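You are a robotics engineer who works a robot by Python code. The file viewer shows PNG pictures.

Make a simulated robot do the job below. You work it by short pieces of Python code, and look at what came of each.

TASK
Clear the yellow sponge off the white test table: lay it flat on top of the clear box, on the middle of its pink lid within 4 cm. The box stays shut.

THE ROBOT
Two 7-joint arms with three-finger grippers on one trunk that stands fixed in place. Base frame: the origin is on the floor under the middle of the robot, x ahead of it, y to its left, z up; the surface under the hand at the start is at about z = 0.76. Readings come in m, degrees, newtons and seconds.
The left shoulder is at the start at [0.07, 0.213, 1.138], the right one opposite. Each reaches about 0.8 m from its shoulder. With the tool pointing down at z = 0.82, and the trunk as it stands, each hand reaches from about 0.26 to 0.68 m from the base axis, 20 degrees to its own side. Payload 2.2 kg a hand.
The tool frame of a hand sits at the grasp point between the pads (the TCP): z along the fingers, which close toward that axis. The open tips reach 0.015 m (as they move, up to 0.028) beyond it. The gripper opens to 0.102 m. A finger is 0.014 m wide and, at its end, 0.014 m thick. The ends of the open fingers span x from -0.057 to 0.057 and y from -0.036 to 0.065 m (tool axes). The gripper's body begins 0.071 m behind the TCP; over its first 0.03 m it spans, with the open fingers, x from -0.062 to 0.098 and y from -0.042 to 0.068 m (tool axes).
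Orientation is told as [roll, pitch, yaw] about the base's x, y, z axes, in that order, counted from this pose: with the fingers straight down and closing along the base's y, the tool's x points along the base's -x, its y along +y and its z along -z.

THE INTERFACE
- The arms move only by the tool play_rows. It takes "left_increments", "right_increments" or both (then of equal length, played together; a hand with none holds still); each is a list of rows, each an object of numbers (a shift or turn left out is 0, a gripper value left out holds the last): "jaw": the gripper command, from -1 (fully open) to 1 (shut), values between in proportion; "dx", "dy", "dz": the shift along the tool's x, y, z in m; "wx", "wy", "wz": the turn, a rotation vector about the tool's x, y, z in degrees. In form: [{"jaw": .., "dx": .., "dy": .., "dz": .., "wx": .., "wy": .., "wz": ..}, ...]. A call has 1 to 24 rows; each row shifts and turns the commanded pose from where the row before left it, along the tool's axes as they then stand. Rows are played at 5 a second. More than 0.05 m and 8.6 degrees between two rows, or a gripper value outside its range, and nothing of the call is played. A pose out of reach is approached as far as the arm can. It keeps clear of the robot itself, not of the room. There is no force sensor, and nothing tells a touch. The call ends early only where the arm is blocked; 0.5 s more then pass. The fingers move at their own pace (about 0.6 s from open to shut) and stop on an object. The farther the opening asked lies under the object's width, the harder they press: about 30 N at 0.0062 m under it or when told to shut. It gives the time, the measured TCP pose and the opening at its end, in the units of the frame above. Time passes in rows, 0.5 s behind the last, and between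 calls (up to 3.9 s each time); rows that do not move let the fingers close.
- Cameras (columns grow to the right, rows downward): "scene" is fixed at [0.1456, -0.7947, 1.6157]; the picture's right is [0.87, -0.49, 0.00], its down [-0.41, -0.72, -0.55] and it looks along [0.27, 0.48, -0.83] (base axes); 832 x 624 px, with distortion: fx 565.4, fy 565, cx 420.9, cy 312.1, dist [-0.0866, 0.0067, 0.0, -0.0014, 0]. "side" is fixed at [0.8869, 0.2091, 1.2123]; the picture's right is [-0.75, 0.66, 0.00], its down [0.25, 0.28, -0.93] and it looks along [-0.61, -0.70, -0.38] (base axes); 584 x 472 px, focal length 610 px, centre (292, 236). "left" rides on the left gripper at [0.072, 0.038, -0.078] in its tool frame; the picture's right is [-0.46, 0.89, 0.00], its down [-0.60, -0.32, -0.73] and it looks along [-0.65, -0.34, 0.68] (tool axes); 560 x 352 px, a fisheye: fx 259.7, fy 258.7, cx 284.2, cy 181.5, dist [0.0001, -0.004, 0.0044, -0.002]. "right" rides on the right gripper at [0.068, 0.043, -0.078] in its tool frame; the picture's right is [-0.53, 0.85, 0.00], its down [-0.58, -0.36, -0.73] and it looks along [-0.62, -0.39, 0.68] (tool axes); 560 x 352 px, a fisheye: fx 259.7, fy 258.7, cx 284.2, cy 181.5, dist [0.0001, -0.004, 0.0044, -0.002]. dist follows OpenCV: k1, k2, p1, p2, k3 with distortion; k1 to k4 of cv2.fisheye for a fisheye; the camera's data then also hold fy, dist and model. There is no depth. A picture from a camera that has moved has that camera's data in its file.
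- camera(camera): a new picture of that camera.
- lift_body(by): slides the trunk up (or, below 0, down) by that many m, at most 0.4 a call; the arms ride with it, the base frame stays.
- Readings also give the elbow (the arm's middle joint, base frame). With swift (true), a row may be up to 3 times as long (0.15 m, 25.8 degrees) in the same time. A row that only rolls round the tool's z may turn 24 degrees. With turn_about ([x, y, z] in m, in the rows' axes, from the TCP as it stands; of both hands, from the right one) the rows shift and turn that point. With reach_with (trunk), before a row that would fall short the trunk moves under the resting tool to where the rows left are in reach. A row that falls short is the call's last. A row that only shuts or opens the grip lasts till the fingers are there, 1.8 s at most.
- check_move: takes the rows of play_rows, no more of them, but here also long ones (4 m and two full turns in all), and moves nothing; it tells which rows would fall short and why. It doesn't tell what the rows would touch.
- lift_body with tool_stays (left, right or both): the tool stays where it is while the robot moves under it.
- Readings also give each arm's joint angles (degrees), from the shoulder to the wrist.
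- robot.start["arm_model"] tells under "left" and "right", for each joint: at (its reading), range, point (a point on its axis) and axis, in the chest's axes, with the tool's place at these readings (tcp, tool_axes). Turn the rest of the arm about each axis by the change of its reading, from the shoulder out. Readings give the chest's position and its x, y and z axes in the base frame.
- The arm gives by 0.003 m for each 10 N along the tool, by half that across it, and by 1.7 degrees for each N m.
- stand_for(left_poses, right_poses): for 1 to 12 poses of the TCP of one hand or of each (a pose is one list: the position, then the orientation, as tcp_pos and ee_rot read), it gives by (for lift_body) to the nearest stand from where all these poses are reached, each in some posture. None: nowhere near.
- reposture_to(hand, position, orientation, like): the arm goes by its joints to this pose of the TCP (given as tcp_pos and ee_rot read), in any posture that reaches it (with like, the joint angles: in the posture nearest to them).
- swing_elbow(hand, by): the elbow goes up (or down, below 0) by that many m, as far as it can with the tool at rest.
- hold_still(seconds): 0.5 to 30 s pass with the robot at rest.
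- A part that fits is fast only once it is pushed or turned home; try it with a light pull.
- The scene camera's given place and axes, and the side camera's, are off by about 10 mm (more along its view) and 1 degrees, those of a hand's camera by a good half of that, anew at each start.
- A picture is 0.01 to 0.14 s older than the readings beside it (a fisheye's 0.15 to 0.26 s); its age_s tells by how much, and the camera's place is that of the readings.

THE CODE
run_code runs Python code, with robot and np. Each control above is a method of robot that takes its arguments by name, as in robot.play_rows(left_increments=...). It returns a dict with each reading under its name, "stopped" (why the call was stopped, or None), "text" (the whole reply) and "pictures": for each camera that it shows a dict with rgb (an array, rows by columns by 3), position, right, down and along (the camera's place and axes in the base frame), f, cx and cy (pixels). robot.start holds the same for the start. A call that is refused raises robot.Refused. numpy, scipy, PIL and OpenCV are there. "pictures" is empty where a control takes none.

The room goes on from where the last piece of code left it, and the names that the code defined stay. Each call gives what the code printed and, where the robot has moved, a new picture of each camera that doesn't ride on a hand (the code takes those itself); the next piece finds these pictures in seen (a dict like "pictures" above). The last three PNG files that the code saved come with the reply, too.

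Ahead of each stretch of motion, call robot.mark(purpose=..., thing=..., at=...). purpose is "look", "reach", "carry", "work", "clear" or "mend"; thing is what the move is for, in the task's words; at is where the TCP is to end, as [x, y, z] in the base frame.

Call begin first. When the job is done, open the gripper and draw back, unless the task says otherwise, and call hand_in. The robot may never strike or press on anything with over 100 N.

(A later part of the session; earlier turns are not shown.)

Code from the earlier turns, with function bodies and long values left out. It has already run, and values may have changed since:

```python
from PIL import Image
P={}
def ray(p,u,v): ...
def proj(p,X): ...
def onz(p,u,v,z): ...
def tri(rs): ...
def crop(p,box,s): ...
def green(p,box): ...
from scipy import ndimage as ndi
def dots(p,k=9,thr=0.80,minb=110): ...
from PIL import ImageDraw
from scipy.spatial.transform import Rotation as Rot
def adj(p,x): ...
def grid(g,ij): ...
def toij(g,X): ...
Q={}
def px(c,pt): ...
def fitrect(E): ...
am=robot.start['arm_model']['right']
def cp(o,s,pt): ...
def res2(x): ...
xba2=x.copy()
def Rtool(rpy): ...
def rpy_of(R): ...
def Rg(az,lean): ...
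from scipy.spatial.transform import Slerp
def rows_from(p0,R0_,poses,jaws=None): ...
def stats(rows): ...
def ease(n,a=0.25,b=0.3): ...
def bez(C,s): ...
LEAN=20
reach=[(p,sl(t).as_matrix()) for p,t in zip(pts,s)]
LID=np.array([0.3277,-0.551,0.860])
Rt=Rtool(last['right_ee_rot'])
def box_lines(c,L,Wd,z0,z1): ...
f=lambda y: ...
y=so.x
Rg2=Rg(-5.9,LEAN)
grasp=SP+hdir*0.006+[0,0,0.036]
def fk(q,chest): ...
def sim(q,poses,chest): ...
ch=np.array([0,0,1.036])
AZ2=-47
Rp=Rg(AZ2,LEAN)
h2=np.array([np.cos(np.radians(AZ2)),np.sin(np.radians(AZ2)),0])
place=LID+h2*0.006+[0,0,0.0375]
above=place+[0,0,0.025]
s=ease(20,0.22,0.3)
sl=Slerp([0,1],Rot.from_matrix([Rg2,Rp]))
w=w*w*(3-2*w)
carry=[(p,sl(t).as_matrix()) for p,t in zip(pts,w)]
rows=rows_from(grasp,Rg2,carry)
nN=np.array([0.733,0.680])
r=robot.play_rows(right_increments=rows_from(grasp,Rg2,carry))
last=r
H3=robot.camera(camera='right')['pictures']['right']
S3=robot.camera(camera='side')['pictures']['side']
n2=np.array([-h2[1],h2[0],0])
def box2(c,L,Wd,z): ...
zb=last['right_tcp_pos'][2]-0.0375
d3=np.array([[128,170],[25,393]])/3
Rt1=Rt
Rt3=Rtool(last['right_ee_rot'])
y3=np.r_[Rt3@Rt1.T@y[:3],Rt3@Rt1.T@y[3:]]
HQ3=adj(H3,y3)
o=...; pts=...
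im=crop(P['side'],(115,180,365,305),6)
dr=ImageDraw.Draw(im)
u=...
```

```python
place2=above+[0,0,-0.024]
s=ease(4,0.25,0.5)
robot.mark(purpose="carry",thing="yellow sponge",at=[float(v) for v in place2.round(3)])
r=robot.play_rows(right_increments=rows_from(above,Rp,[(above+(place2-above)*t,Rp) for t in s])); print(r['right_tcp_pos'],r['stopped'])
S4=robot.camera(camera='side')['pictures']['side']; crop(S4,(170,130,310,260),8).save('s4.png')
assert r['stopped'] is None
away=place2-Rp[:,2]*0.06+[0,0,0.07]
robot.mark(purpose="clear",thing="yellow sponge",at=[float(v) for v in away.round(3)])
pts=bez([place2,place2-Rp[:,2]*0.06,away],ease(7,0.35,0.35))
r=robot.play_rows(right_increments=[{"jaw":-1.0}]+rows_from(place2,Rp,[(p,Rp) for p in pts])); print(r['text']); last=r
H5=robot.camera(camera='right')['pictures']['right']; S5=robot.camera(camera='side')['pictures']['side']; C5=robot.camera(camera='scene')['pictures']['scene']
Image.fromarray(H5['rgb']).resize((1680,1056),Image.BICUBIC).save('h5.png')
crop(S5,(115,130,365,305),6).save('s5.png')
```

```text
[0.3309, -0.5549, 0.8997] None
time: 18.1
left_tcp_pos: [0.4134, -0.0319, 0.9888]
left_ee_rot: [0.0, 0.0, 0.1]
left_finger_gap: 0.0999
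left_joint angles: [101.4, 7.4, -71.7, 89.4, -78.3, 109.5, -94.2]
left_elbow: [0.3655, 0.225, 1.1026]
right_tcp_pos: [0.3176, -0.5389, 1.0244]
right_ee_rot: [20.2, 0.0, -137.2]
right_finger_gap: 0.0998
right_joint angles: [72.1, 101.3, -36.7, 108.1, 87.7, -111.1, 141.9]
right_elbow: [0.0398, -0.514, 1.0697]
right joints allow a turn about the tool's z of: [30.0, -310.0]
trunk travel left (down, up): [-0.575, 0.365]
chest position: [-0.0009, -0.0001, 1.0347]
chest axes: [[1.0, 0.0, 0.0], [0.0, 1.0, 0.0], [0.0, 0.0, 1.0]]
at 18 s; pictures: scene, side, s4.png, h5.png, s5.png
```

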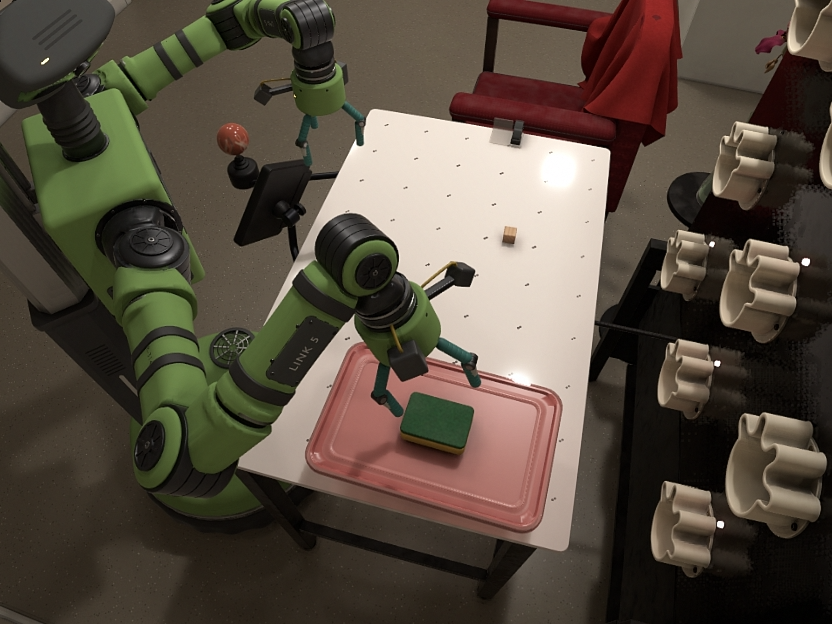

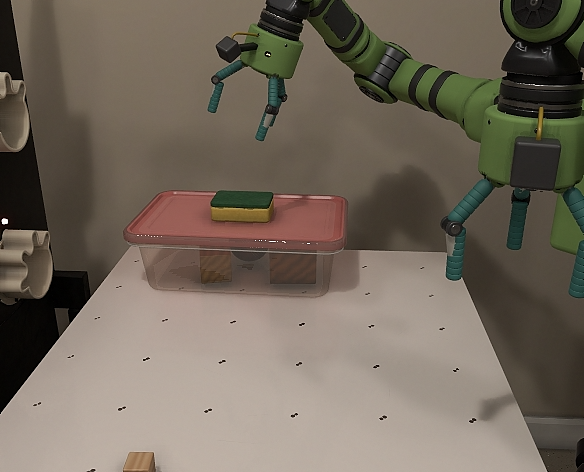

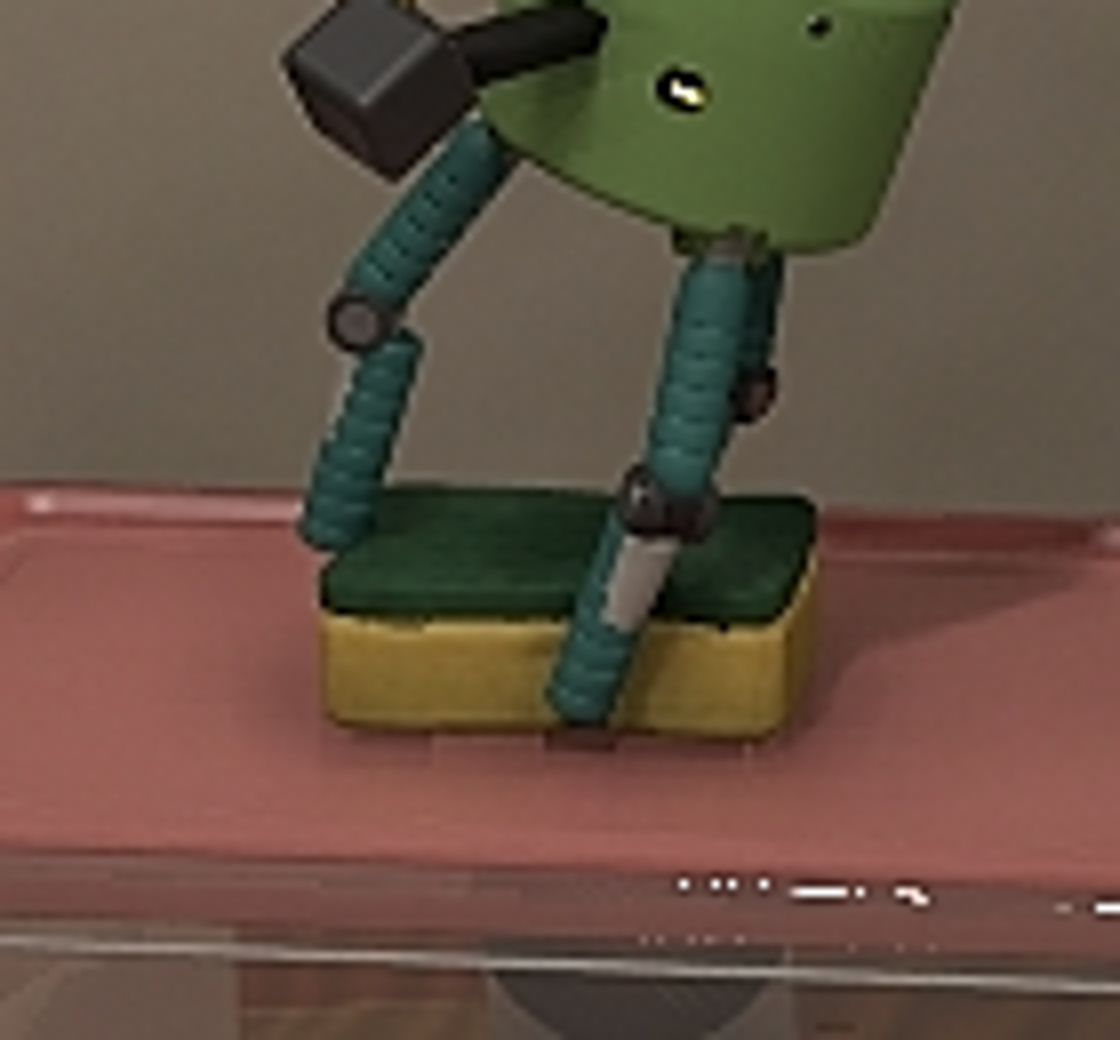

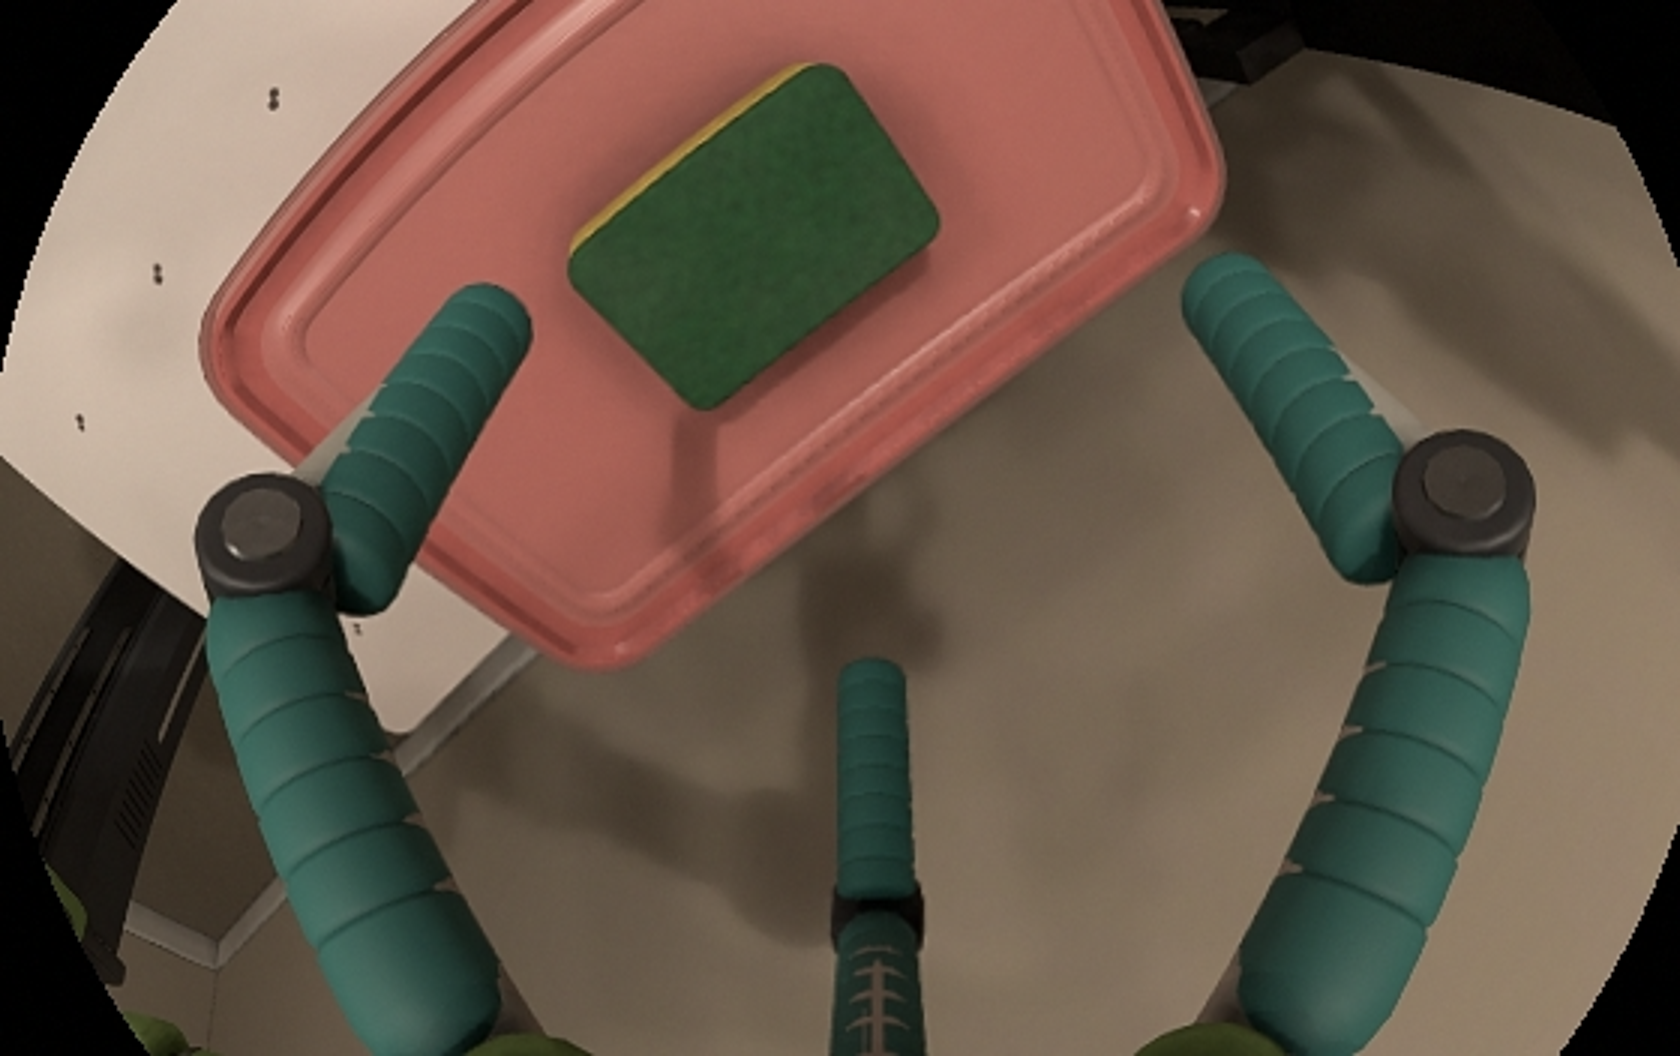

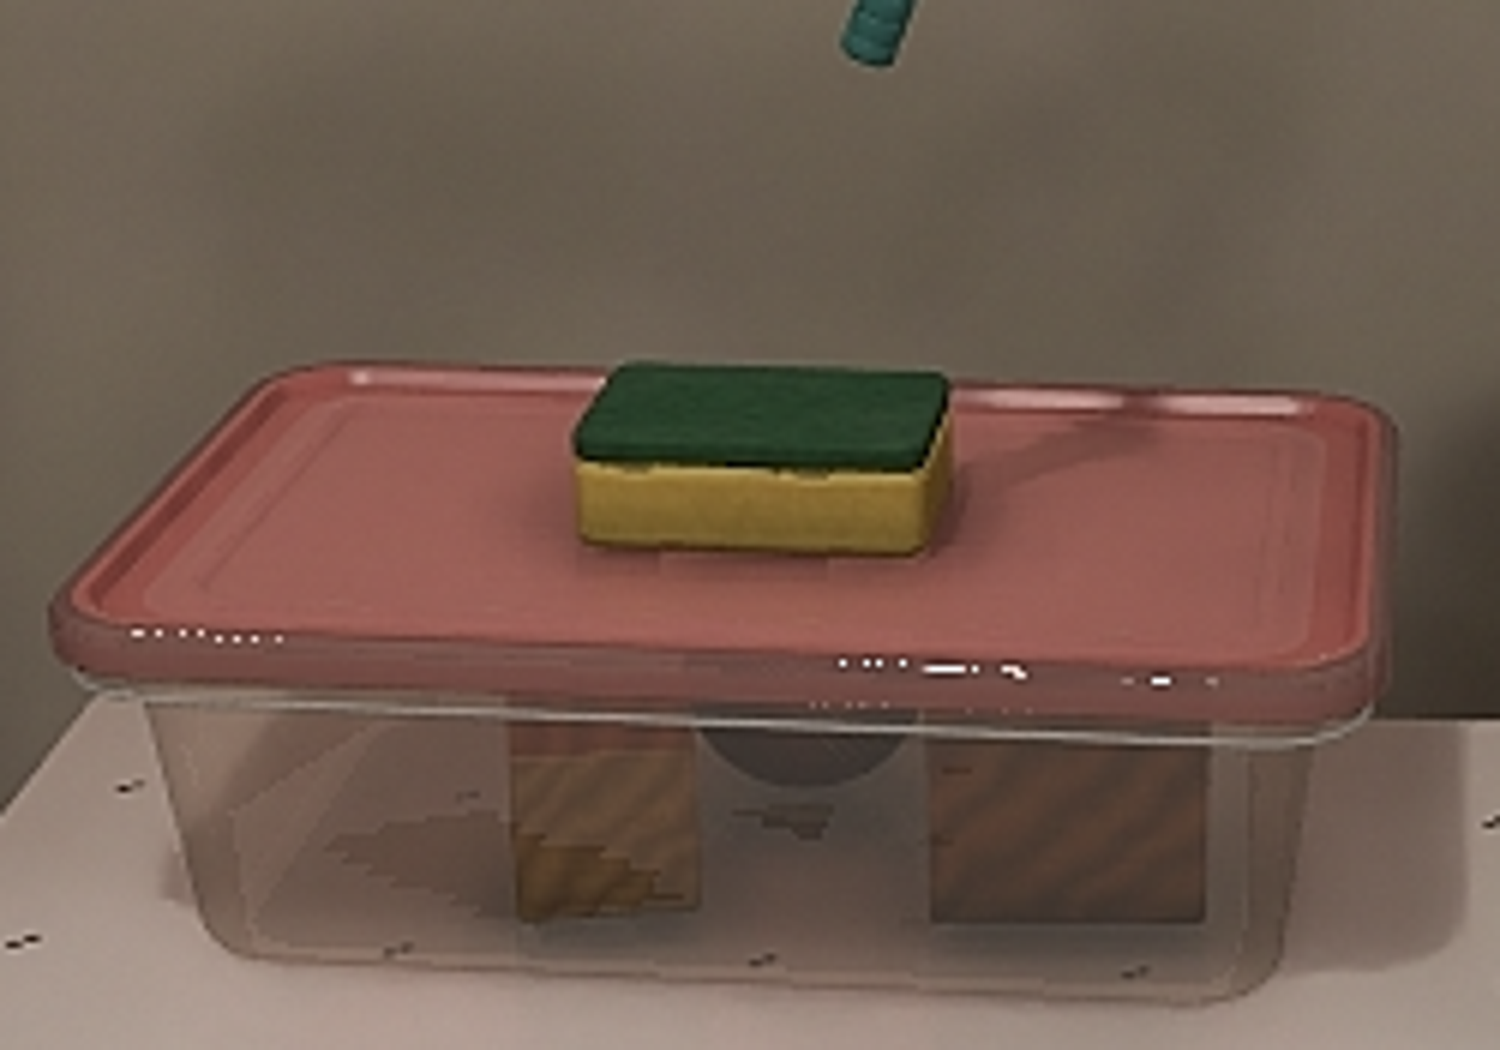

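```python
rs=[]
for c,p,box in (('scene',C5,(401,388,480,452)),('side',S5,(205,185,280,212))):
    m=green(p,box); m=ndi.binary_opening(m); v,u=np.nonzero(m); rs.append(ray(Q[c],u.mean(),v.mean())); print(c,len(u),u.mean(),v.mean())
X,e=tri(rs); print(X,e,'off middle',np.linalg.norm(X[:2]-LID[:2]))
```

```text
scene 2628 437.2351598173516 419.63660578386606
side 817 241.99020807833537 198.812729498164
[ 0.32865836 -0.54978655  0.88869327] [0.0, 0.0] off middle 0.0015462601255298498
at 18 s; pictures: none, as the robot has not moved
```

Request:
hand_in()

```text
Handed in.
```

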